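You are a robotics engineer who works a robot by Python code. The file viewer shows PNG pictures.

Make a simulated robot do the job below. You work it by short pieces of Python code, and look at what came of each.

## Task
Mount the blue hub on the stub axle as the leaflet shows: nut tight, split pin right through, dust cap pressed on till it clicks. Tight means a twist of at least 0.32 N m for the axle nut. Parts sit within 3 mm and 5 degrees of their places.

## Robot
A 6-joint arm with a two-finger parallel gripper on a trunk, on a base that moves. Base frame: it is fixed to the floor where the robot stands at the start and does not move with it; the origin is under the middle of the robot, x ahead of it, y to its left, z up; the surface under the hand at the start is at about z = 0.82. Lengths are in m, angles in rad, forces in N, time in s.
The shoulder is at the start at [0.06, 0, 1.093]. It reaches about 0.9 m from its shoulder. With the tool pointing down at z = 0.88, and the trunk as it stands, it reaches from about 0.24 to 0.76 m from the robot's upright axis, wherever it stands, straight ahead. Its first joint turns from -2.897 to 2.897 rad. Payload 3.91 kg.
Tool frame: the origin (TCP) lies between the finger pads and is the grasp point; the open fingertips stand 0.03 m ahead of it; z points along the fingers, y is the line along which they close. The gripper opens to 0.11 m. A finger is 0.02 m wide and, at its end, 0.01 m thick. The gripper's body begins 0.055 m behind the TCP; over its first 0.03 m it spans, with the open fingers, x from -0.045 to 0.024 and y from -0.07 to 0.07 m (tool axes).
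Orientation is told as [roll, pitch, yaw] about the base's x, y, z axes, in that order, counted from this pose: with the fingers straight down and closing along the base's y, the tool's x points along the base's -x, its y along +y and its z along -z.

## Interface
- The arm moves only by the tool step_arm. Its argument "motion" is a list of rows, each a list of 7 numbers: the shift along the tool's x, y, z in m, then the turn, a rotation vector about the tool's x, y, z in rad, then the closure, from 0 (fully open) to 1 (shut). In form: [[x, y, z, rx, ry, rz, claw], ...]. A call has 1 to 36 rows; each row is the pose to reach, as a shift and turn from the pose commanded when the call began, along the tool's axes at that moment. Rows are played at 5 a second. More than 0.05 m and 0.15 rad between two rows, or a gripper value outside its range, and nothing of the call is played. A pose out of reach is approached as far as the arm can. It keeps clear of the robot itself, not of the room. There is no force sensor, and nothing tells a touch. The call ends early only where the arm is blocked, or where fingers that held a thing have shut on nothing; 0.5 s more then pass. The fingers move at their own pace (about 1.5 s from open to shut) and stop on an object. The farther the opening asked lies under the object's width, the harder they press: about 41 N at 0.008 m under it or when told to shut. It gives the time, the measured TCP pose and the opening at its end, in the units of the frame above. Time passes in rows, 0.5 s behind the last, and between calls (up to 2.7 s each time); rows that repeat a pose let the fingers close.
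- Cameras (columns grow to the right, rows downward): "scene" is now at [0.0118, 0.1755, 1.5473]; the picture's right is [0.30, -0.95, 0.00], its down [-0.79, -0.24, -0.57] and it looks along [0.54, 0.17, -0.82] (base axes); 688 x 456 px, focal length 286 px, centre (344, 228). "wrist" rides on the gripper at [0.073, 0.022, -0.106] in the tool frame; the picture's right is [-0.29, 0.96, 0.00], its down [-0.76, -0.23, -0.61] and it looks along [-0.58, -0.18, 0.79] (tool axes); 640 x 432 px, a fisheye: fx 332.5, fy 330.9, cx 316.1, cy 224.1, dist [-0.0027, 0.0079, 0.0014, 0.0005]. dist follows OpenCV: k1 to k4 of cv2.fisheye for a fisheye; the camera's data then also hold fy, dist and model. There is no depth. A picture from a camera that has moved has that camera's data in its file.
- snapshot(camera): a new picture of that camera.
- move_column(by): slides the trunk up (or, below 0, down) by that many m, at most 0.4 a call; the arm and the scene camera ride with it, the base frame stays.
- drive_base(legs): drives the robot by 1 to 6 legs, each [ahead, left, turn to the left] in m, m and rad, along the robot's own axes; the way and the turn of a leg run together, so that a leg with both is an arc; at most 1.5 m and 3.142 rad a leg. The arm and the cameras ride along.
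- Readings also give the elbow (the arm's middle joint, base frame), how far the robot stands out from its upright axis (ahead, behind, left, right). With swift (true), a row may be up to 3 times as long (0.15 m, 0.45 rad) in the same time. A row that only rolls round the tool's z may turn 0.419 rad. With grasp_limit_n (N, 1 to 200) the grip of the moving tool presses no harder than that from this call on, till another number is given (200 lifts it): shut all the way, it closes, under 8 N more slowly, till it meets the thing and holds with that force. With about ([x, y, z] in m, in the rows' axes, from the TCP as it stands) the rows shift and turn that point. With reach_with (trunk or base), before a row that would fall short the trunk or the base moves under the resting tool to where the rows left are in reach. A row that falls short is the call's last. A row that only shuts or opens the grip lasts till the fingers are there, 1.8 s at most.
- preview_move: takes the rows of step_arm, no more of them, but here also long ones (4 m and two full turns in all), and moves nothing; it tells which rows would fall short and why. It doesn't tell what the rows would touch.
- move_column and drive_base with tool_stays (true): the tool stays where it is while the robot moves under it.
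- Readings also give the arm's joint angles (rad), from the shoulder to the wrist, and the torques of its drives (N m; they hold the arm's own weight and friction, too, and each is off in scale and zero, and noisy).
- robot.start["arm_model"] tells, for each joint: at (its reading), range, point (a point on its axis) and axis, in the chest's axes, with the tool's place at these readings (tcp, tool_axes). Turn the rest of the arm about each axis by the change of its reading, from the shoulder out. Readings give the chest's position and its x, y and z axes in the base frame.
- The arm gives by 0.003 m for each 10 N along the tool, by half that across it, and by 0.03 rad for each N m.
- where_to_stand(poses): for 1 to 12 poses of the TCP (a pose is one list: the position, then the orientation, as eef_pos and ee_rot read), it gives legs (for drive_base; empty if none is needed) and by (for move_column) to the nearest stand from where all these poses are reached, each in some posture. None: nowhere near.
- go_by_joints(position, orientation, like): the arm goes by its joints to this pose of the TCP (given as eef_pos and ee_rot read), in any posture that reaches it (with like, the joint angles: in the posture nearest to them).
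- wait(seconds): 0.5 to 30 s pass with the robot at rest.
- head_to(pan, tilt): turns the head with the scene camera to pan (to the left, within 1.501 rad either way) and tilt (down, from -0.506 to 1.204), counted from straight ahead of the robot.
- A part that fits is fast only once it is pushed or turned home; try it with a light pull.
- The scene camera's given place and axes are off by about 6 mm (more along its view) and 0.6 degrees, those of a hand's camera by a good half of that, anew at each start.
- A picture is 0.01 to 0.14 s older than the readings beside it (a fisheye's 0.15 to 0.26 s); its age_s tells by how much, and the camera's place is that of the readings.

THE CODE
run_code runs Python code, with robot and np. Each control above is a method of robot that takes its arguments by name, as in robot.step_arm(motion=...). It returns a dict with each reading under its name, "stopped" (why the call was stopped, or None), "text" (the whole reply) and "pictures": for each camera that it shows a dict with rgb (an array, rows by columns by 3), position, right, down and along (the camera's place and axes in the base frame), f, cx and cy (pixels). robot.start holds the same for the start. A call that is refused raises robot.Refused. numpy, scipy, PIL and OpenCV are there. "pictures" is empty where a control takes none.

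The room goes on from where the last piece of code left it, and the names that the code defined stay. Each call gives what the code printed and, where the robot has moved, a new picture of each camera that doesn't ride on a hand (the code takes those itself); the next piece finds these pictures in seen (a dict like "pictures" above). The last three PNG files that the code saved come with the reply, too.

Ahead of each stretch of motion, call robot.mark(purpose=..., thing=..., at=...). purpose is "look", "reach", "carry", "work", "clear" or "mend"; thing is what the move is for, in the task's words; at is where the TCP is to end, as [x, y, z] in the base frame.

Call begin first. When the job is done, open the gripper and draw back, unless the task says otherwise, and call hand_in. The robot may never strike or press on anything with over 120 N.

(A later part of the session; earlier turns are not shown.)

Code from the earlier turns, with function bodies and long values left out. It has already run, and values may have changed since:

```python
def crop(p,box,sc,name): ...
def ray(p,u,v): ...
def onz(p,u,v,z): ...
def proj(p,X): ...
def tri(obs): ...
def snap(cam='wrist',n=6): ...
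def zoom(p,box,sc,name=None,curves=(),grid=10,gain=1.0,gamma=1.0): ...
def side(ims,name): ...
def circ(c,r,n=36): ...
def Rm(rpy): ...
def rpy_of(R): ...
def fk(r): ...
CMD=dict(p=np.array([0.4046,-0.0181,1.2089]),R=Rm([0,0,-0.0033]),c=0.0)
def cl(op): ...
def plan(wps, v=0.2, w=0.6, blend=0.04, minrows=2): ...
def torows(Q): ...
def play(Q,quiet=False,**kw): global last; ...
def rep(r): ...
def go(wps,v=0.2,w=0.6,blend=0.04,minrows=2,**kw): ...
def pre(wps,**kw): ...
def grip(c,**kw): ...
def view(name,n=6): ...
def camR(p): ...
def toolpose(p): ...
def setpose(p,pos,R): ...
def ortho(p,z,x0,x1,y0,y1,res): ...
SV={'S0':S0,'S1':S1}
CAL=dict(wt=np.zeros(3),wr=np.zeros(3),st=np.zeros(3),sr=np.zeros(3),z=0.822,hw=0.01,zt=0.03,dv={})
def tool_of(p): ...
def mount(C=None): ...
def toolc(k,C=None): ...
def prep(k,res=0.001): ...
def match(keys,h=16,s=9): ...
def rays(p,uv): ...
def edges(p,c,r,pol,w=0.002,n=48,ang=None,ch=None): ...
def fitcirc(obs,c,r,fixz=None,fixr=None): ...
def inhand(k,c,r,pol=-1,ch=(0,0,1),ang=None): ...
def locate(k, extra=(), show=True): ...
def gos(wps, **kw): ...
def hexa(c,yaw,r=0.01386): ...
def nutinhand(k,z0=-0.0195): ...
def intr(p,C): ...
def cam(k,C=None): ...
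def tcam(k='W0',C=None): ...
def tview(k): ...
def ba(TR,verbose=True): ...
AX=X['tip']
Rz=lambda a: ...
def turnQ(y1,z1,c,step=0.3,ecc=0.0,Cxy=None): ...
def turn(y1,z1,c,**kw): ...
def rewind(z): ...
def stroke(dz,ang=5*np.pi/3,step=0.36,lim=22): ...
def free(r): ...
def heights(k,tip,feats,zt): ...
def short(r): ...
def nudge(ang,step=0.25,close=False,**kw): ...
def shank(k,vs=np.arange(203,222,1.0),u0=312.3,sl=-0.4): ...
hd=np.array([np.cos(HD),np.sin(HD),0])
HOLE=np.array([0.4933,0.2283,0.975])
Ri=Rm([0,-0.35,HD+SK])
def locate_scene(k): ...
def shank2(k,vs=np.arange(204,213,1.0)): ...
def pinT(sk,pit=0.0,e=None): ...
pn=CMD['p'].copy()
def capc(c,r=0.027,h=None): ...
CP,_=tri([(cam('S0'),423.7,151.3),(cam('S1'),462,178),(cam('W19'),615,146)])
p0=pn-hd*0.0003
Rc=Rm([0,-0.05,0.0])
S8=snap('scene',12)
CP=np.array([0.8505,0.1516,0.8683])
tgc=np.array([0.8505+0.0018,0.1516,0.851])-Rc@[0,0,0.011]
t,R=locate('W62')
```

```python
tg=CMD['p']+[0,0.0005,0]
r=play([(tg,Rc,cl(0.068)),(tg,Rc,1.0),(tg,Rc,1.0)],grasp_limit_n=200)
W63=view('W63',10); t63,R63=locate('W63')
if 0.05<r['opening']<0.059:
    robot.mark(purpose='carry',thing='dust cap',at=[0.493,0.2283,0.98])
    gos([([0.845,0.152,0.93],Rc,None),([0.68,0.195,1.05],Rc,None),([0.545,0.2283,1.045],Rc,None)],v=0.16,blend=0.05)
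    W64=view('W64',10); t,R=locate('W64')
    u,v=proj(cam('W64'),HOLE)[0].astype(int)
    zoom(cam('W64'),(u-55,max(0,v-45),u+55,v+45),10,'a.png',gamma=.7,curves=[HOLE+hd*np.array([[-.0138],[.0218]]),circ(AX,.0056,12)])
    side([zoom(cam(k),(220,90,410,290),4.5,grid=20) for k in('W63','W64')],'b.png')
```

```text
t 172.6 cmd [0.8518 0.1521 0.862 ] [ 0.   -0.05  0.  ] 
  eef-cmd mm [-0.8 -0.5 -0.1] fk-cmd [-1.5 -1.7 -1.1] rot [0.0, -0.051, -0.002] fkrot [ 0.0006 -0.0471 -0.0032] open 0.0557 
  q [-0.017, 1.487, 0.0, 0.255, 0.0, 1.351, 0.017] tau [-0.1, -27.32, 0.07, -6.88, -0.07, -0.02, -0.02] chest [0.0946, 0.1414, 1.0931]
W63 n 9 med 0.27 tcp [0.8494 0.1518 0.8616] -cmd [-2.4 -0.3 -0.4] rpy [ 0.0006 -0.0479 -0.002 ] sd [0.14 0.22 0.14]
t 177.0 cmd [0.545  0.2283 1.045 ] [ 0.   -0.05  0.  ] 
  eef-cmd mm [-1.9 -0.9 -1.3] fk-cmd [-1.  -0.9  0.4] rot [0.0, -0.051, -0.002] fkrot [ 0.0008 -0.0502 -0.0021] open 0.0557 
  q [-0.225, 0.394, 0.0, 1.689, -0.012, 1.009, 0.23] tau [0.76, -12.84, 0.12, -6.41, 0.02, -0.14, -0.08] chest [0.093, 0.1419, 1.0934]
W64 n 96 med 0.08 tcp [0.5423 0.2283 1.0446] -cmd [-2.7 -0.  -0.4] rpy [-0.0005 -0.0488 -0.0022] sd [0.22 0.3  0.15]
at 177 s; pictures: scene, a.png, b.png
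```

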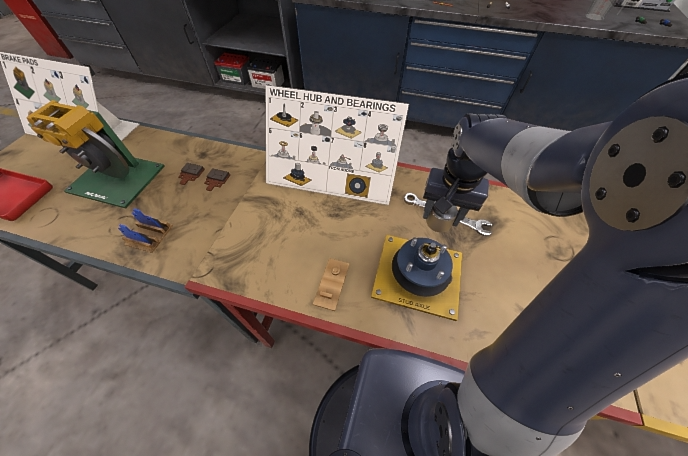

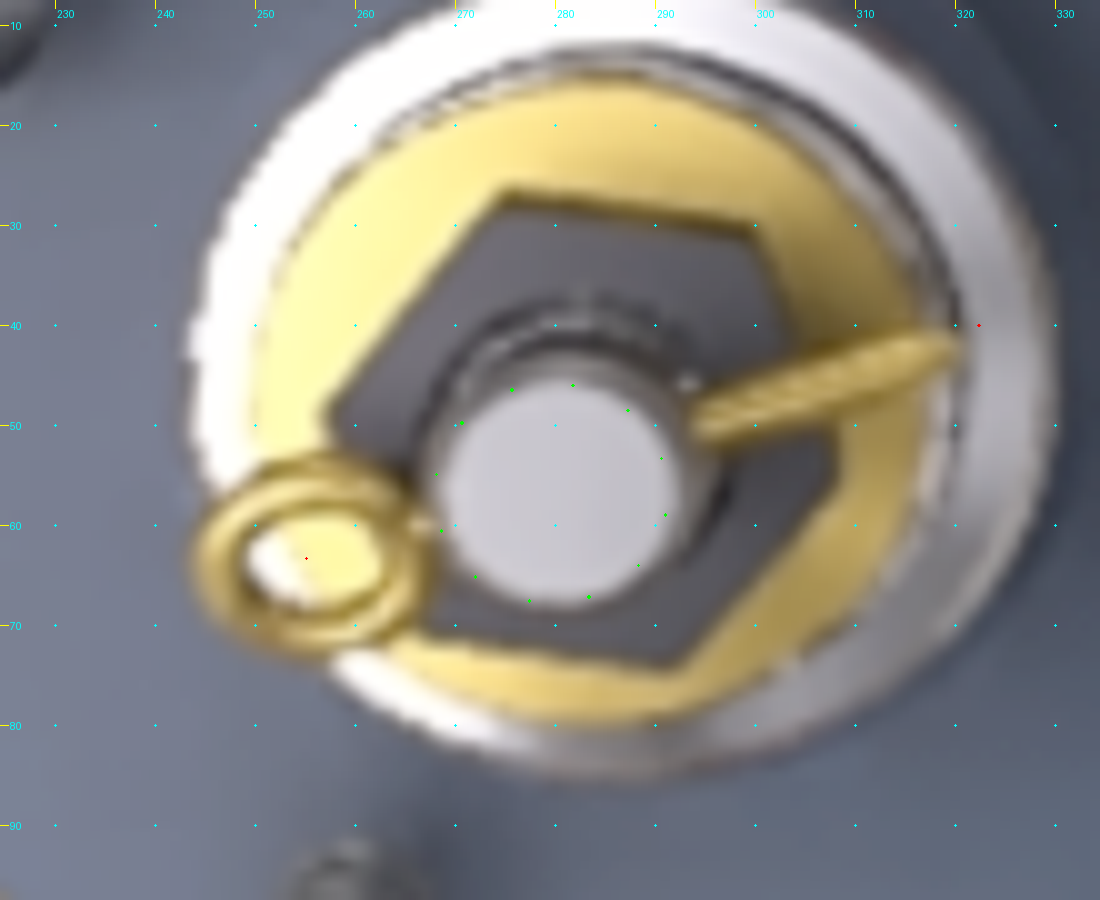

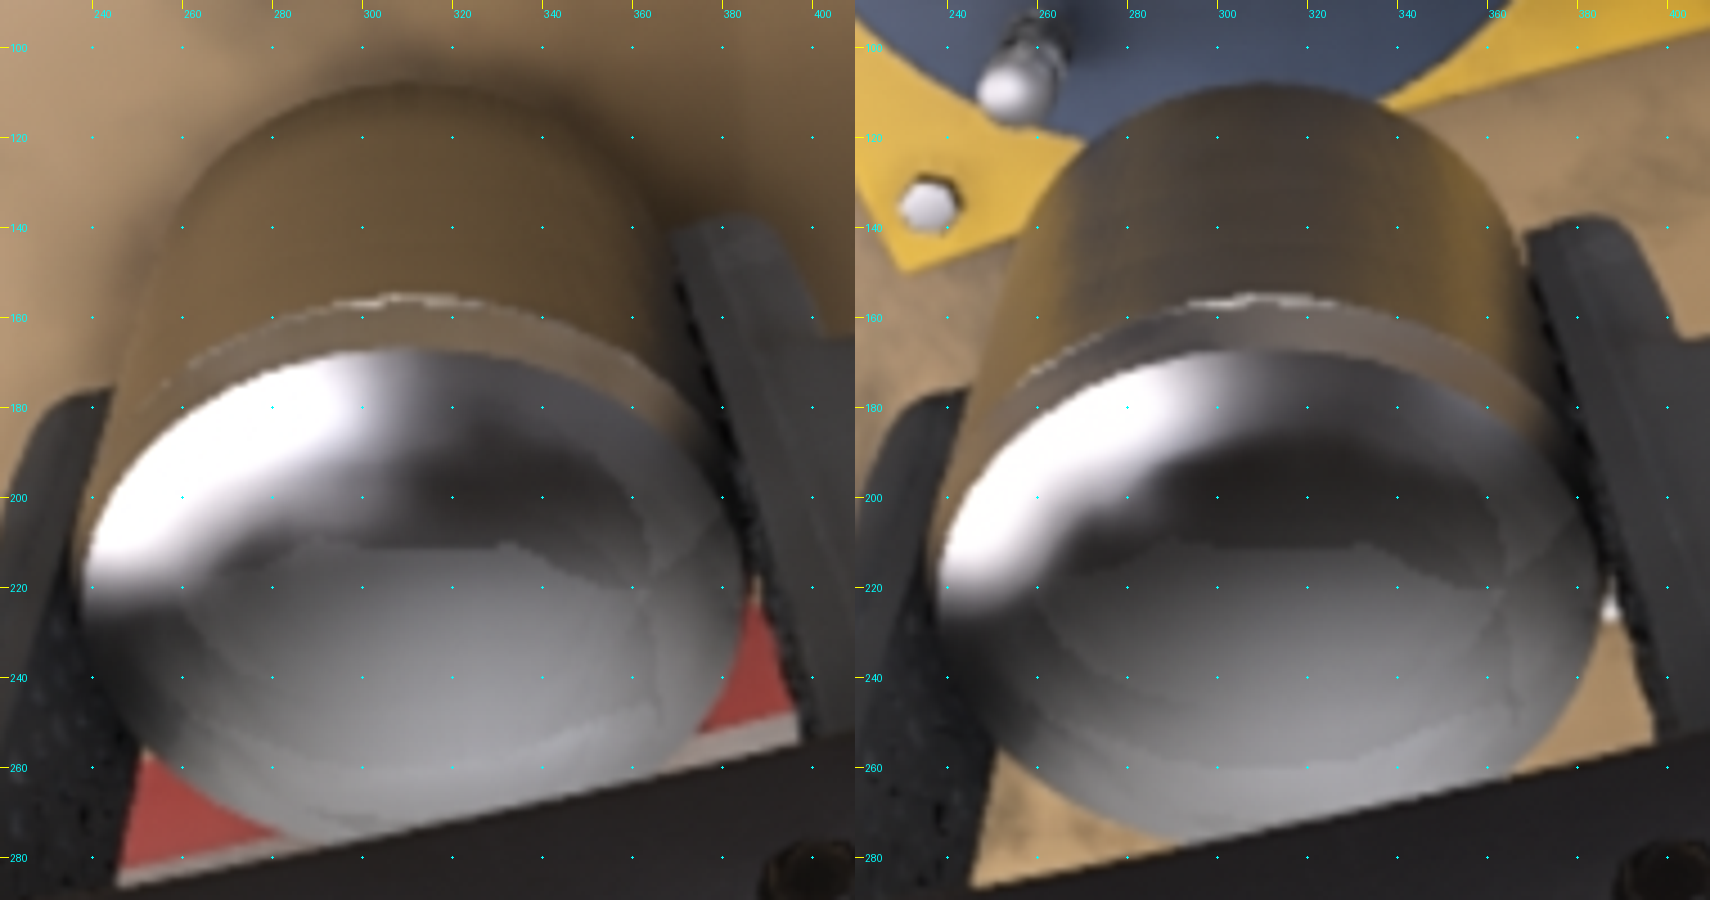

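```python
t,R=toolc('W64'); p=cam('W64'); dzb=CAL['z']-t63[2]; c=t+[0.001,0,dzb]
for it in range(2): c,r_,e_=fitcirc([(p,edges(p,c,0.028,1,ang=np.arange(90,245,4)))],c,.028,fixz=t[2]+dzb)
print(c-t,r_,e_); capoff=c-t
h=np.array([AX[0],AX[1],0.9465])
for it in range(2): h,r_,e_=fitcirc([(p,edges(p,h,0.025,-1))],h,.025,fixz=0.946)
print('rim',h,r_,e_)
tg=np.array([h[0]-capoff[0]+0.0005,h[1]-capoff[1],0.9505-dzb])
gos([([tg[0],tg[1],1.045],Rc,None),(tg,Rc,None)],v=0.05,blend=0.012)
W65=view('W65',10); t,R=locate('W65'); print('cap-rim',(t+capoff-h)*1e3)
zoom(cam('W65'),(235,75,390,190),8,'a.png',gamma=.7,curves=[circ(h,.025,48),circ([h[0],h[1],.938],.029,48)])
```

```text
[ 0.002  -0.0002 -0.0427] 0.02857 0.11
rim [0.4939 0.2288 0.946 ] 0.02451 0.29
t 180.2 cmd [0.4924 0.229  0.9932] [ 0.   -0.05  0.  ] 
  eef-cmd mm [-1.9 -1.1 -2.2] fk-cmd [-1.2 -0.7  0.3] rot [0.0, -0.051, -0.002] fkrot [ 0.0004 -0.0498 -0.0007] open 0.0557 
  q [-0.262, 0.379, 0.0, 1.913, -0.017, 0.801, 0.271] tau [0.71, -11.47, 0.1, -4.88, 0.0, -0.11, -0.08] chest [0.0929, 0.1419, 1.0934]
W65 n 79 med 0.08 tcp [0.4909 0.2289 0.9933] -cmd [-1.5 -0.2  0.1] rpy [-0.     -0.0492 -0.0018] sd [0.21 0.24 0.11]
cap-rim [-1.0077 -0.1785  4.6049]
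at 180 s; pictures: scene, a.png
```

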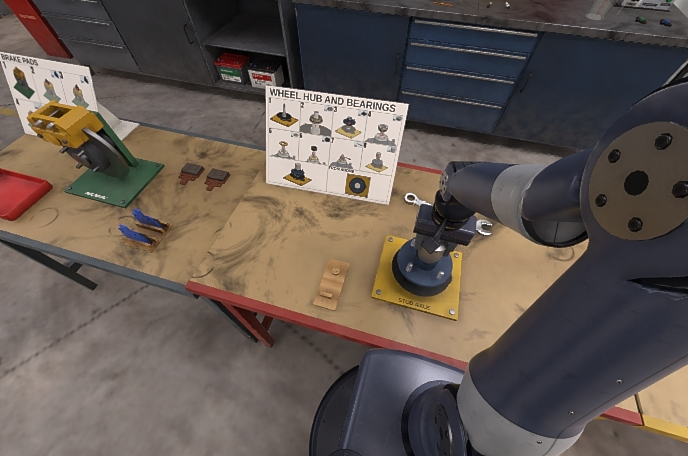

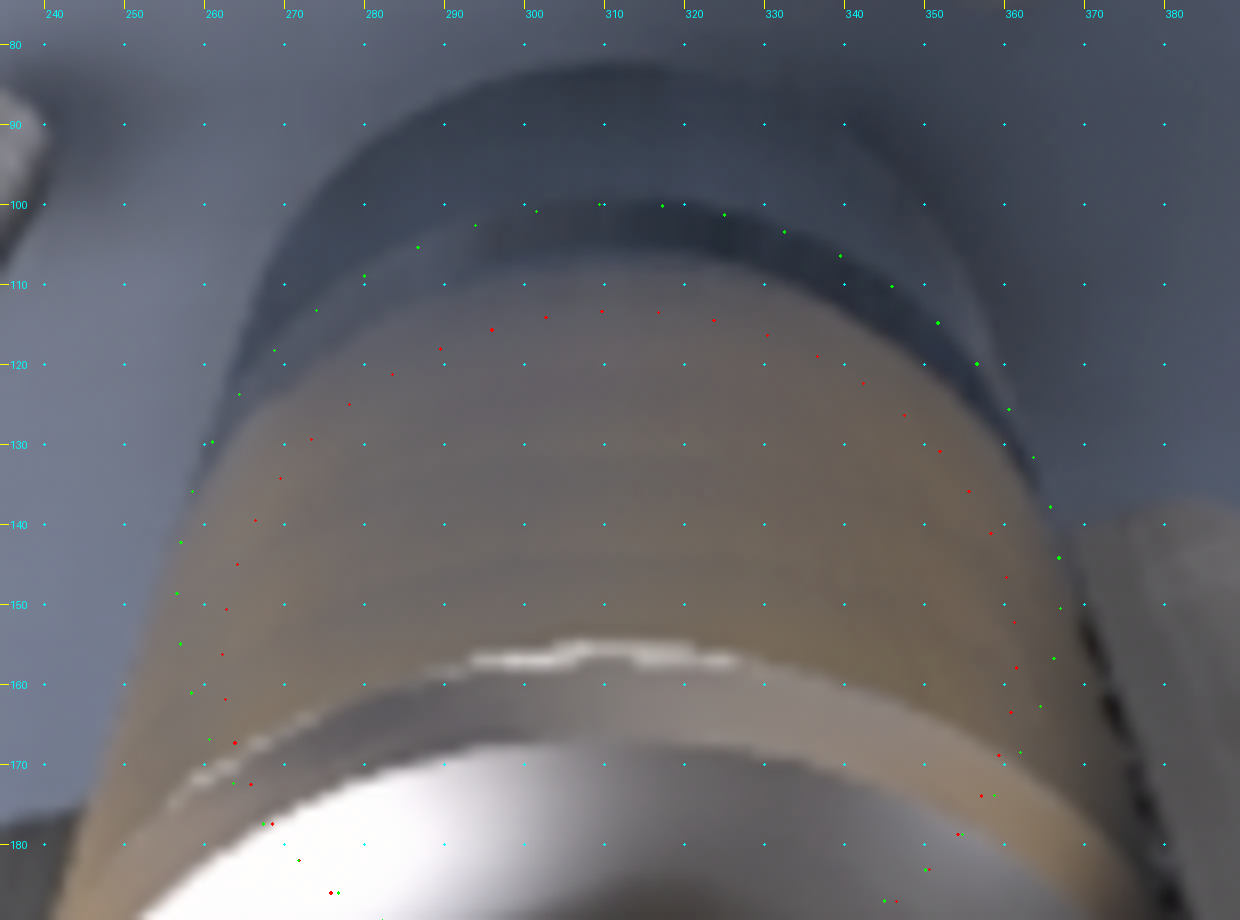

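```python
tg=CMD['p']+[0.001,0,0]
robot.mark(purpose='work',thing='dust cap',at=[tg[0],tg[1],0.981])
gos([([tg[0],tg[1],0.992],Rc,None),([tg[0],tg[1],0.979],Rc,None)],v=0.012,blend=0.001)
W66=view('W66',10); t,R=locate('W66'); print('cap-rim',(t+capoff-h)*1e3)
zoom(cam('W66'),(235,75,390,190),8,'a.png',gamma=.7,curves=[circ(h,.025,48),circ([h[0],h[1],.938],.029,48)])
```

```text
t 182.3 cmd [0.4934 0.229  0.979 ] [ 0.   -0.05  0.  ] 
  eef-cmd mm [0.  0.5 0.1] fk-cmd [-0.9  0.1  2.3] rot [-0.002, -0.051, -0.002] fkrot [-0.0005 -0.0493 -0.0019] open 0.0557 
  q [-0.264, 0.412, 0.0, 1.918, -0.019, 0.764, 0.276] tau [0.22, -10.74, 0.18, -4.32, 0.12, -0.27, -0.08] chest [0.0926, 0.1418, 1.0935]
W66 n 74 med 0.09 tcp [0.4921 0.2294 0.9803] -cmd [-1.3  0.3  1.3] rpy [-0.0012 -0.048  -0.0022] sd [0.21 0.24 0.1 ]
cap-rim [ 0.1902  0.3378 -8.4351]
at 182 s; pictures: scene, a.png
```

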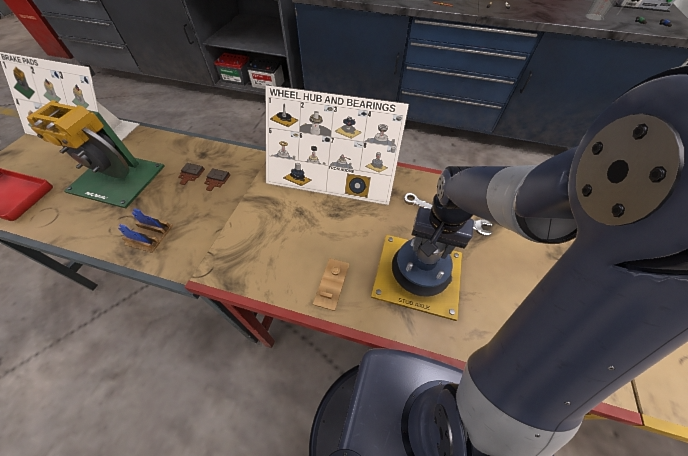

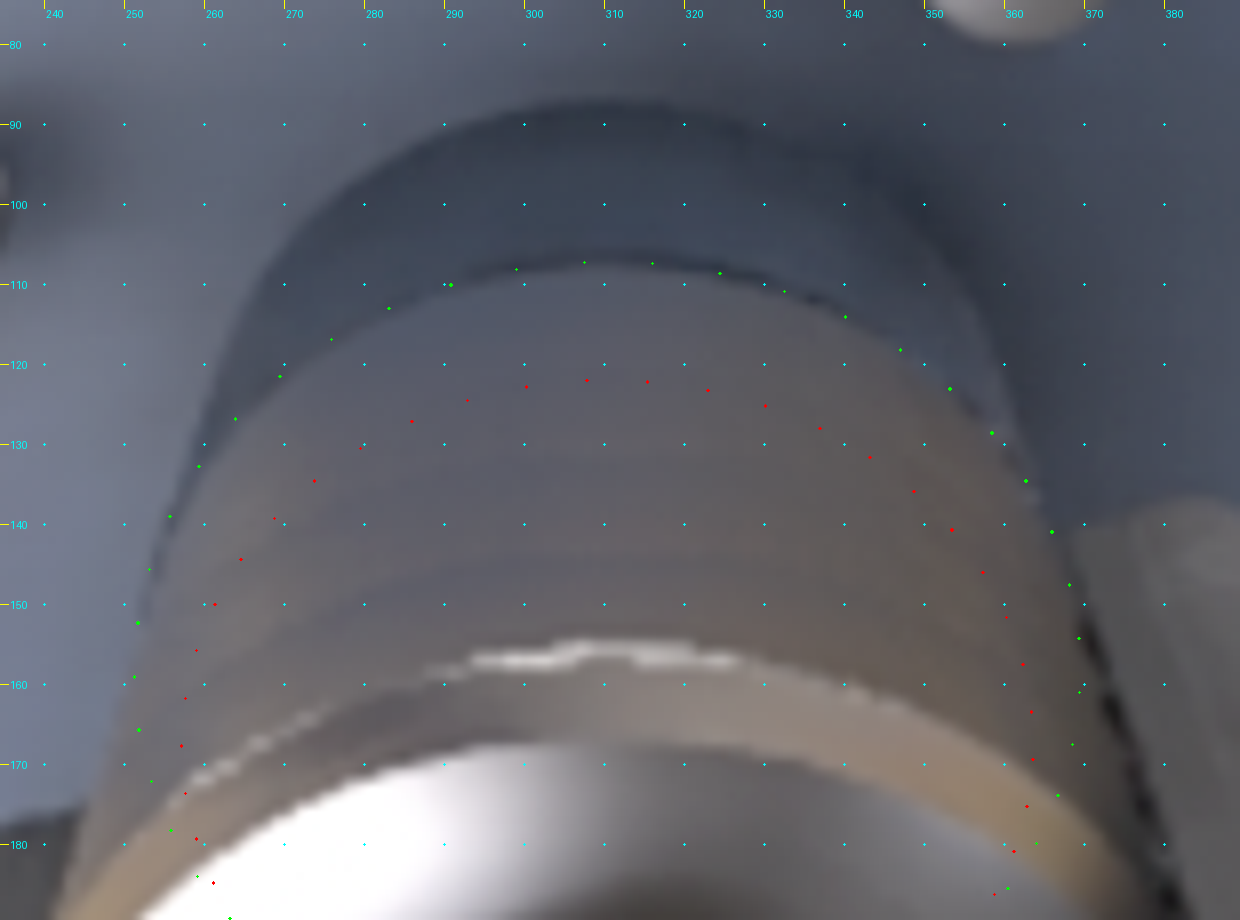

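```python
gos([([tg[0],tg[1]+0.0001,0.9695],Rc,None)],v=0.012)
W67=view('W67',10); t,R=locate('W67'); print('cap-rim',(t+capoff-h)*1e3)
side([zoom(cam(k),(255,80,370,175),7,gamma=.7) for k in('W66','W67')],'a.png')
```

```text
t 184.0 cmd [0.4934 0.2291 0.9695] [ 0.   -0.05  0.  ] 
  eef-cmd mm [-0.8 -0.9  9.7] fk-cmd [-0.8 -1.4 10.4] rot [0.0, -0.051, -0.002] fkrot [ 0.001  -0.0498 -0.0013] open 0.0557 
  q [-0.262, 0.419, 0.0, 1.916, -0.017, 0.759, 0.272] tau [0.14, -3.01, 0.1, 0.66, 0.28, -0.43, -0.06] chest [0.0914, 0.1405, 1.0936]
W67 n 72 med 0.09 tcp [0.4921 0.2288 0.9792] -cmd [-1.2 -0.3  9.7] rpy [-0.0001 -0.0492 -0.0015] sd [0.21 0.24 0.1 ]
cap-rim [ 0.2653 -0.197  -9.5293]
at 184 s; pictures: scene, a.png
```

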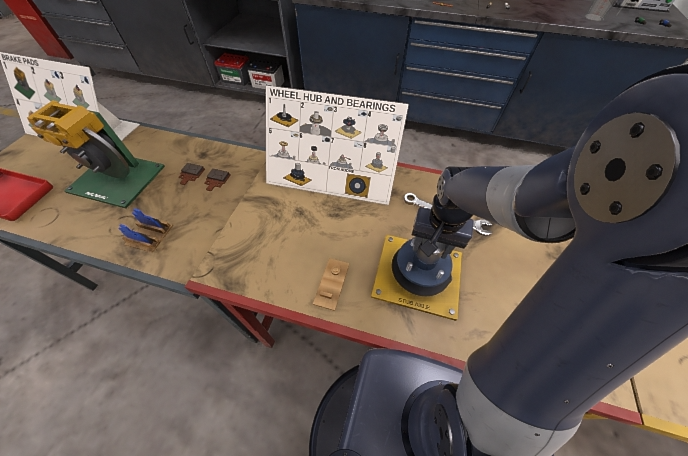

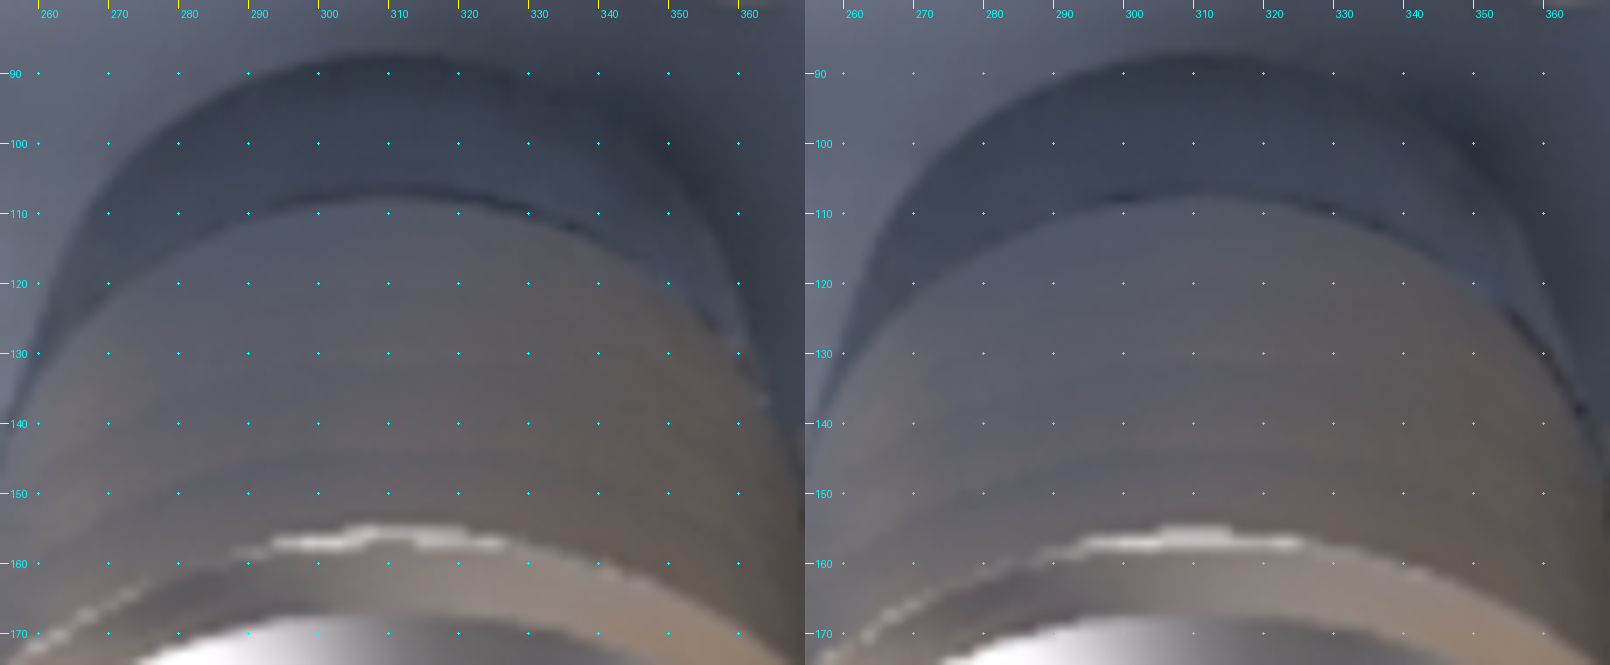

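```python
gos([([tg[0],tg[1],0.9816],Rc,None)],v=0.015)
W68=view('W68',10); t,R=locate('W68'); print('cap-rim',(t+capoff-h)*1e3)
side([zoom(cam(k),(255,80,370,175),7,gamma=.7) for k in('W67','W68')],'a.png')
```

```text
t 185.7 cmd [0.4934 0.229  0.9816] [ 0.   -0.05  0.  ] 
  eef-cmd mm [-0.8 -0.8 -2.4] fk-cmd [ 0.  -0.9 -2.2] rot [0.0, -0.051, -0.002] fkrot [ 0.0007 -0.0495 -0.0031] open 0.0557 
  q [-0.26, 0.414, 0.0, 1.92, -0.017, 0.759, 0.272] tau [1.27, -14.27, -0.04, -5.51, -0.03, -0.17, -0.11] chest [0.0934, 0.1419, 1.0929]
W68 n 71 med 0.08 tcp [0.4921 0.2289 0.9792] -cmd [-1.2 -0.2 -2.4] rpy [-0.0006 -0.0489 -0.0015] sd [0.21 0.24 0.11]
cap-rim [ 0.2805 -0.1754 -9.4943]
at 186 s; pictures: scene, a.png
```

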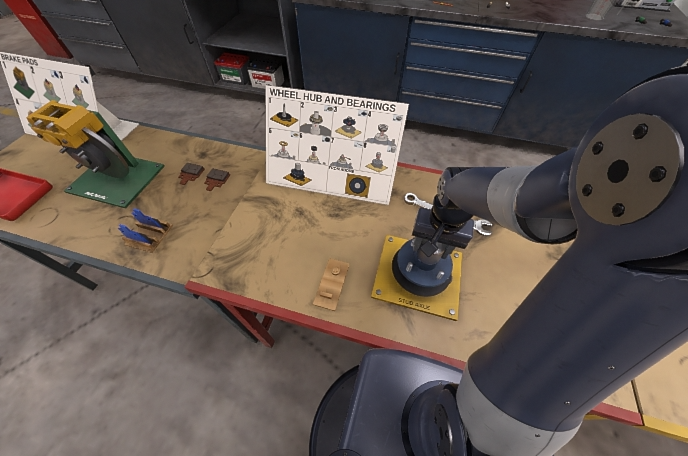

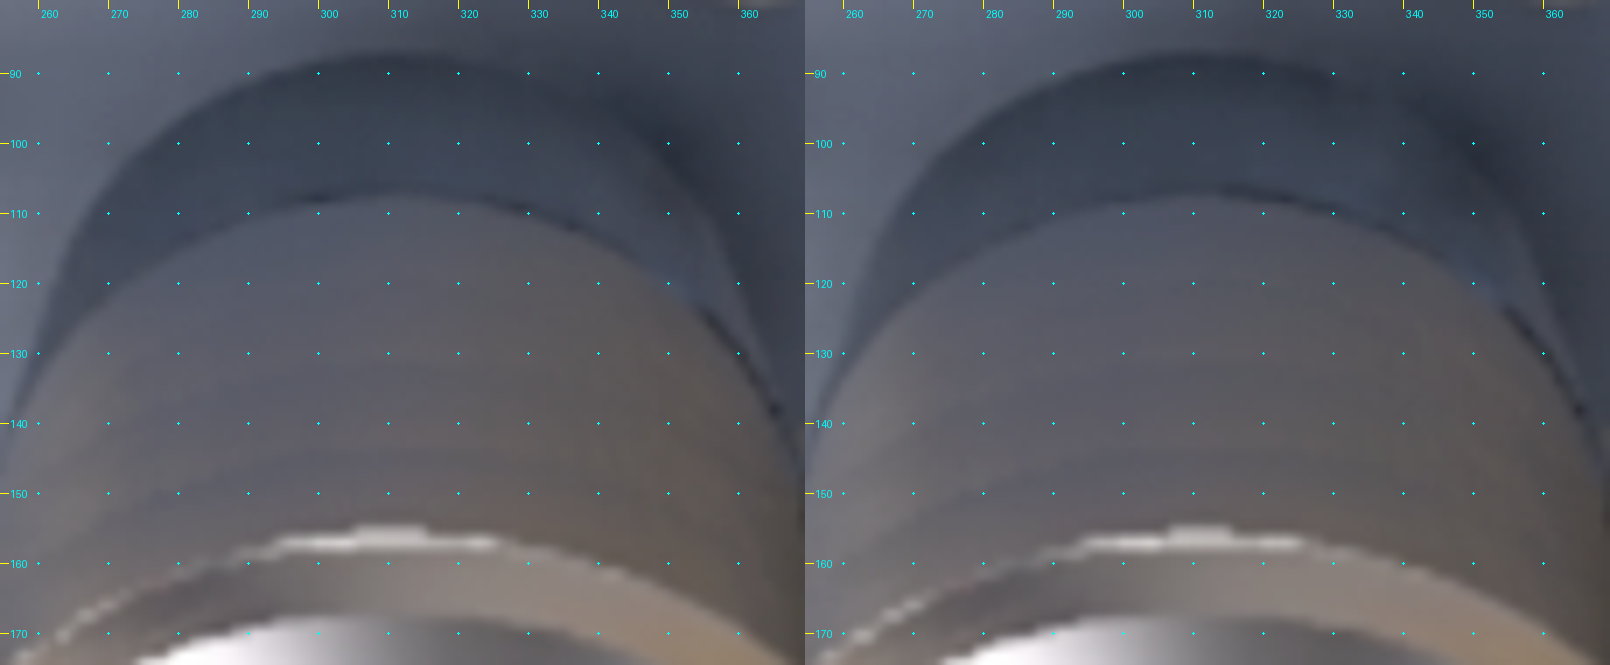

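```python
robot.mark(purpose='clear',thing='dust cap',at=[0.47,0.17,1.15])
p0=np.array([tg[0],tg[1],0.9797])
sv=dict(CMD); CMD.update(p=p0,c=cl(0.085)); Q=plan([([tg[0],tg[1],1.08],Rc,None),([0.47,0.17,1.15],Rc,0.0)],v=0.15,blend=0.03); CMD.update(sv)
play([(p0,Rc,1.0),(p0,Rc,cl(0.085))]+Q)
W69=view('W69',8); S9=snap('scene',10); SV['S9']=S9
zoom(cam('W69'),(200,0,560,260),3.5,'a.png',grid=0); zoom(cam('S9'),(250,150,560,330),4,'b.png',grid=0)
```

```text
t 189.4 cmd [0.47 0.17 1.15] [ 0.   -0.05  0.  ] 
  eef-cmd mm [ 0.7 -0.7  1.6] fk-cmd [ 1.3 -0.8  1.9] rot [0.0, -0.054, 0.0] fkrot [ 0.0026 -0.0525 -0.0008] open 0.1101 
  q [-0.093, 0.047, 0.0, 1.74, -0.002, 1.302, 0.091] tau [0.59, -7.01, 0.1, -7.0, -0.02, -0.11, -0.04] chest [0.0929, 0.1415, 1.0929]
at 189 s; pictures: scene, a.png, b.png
```

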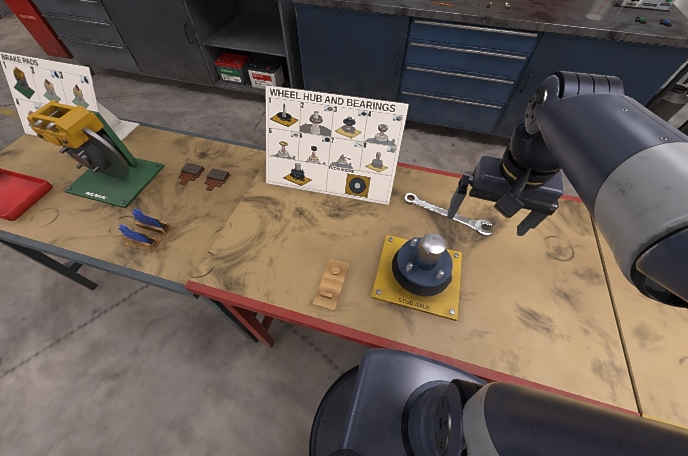

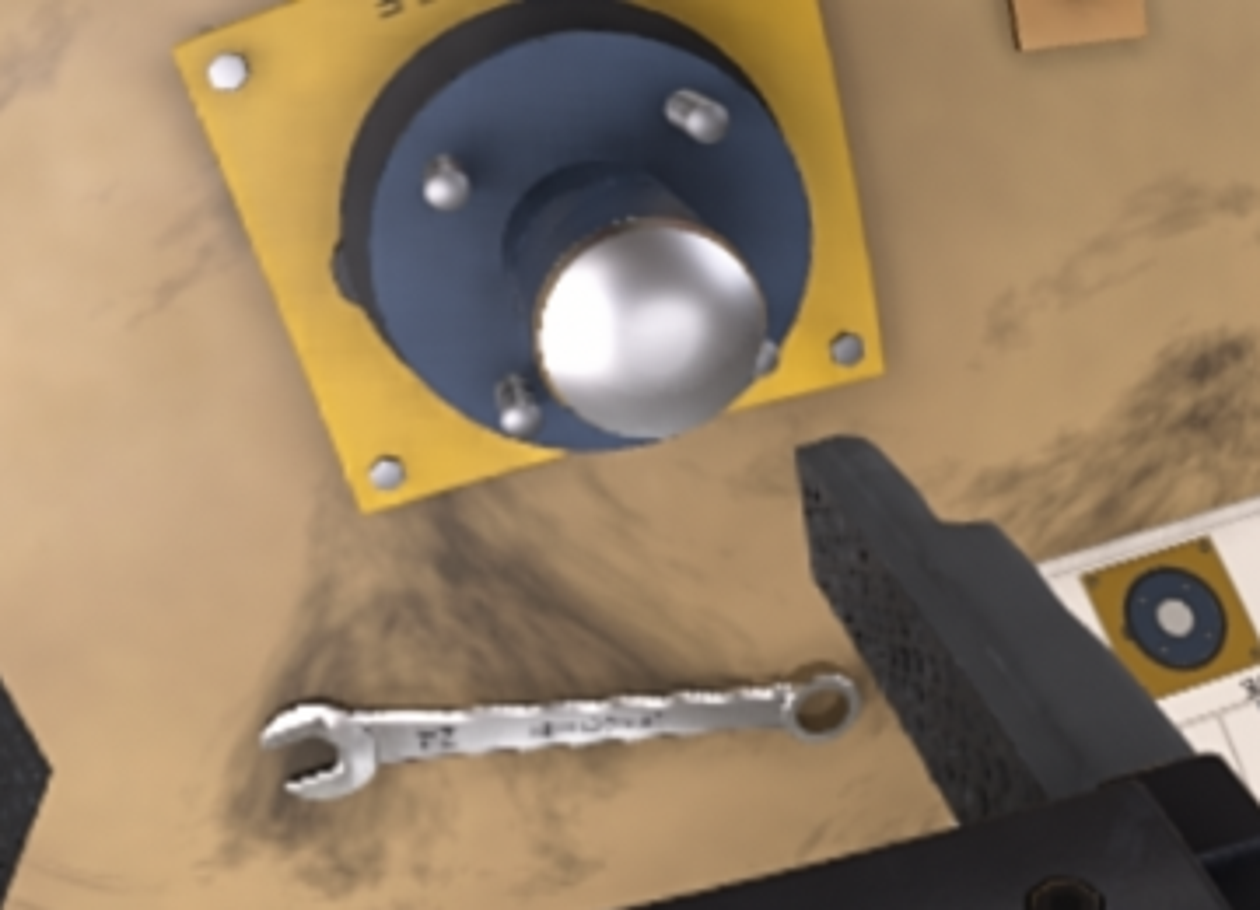

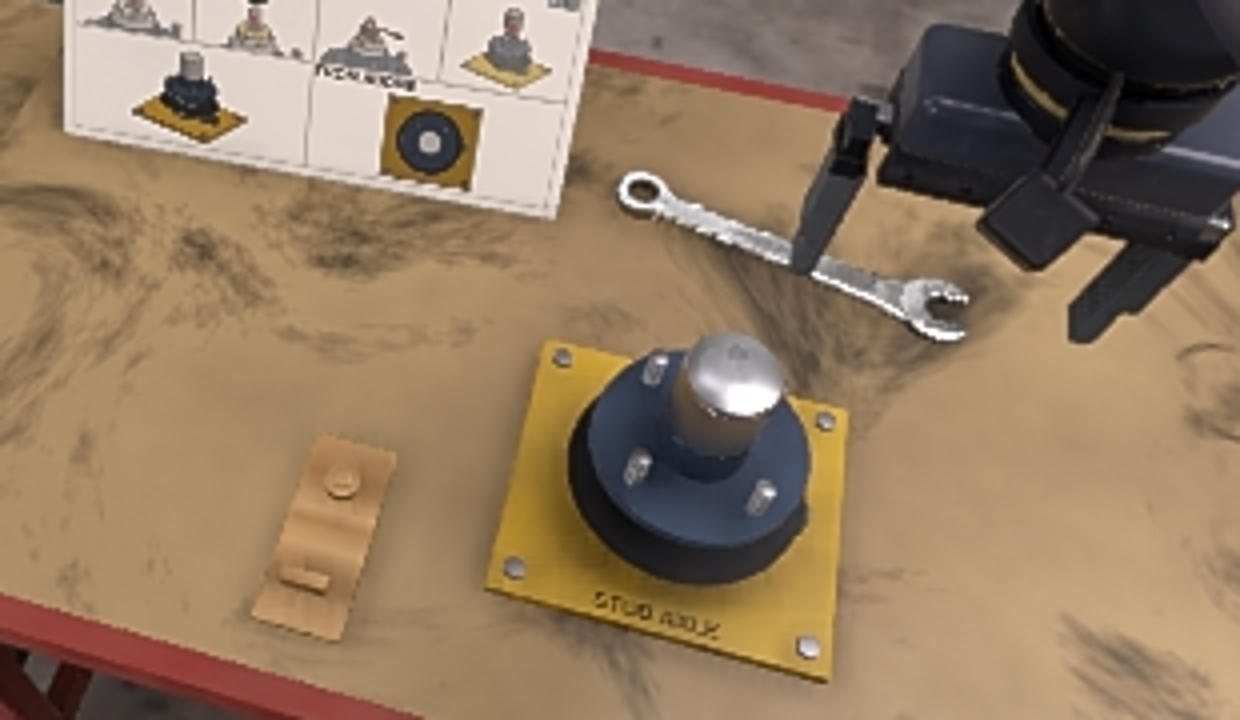

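Request:
hand_in()

```text
Handed in.
```

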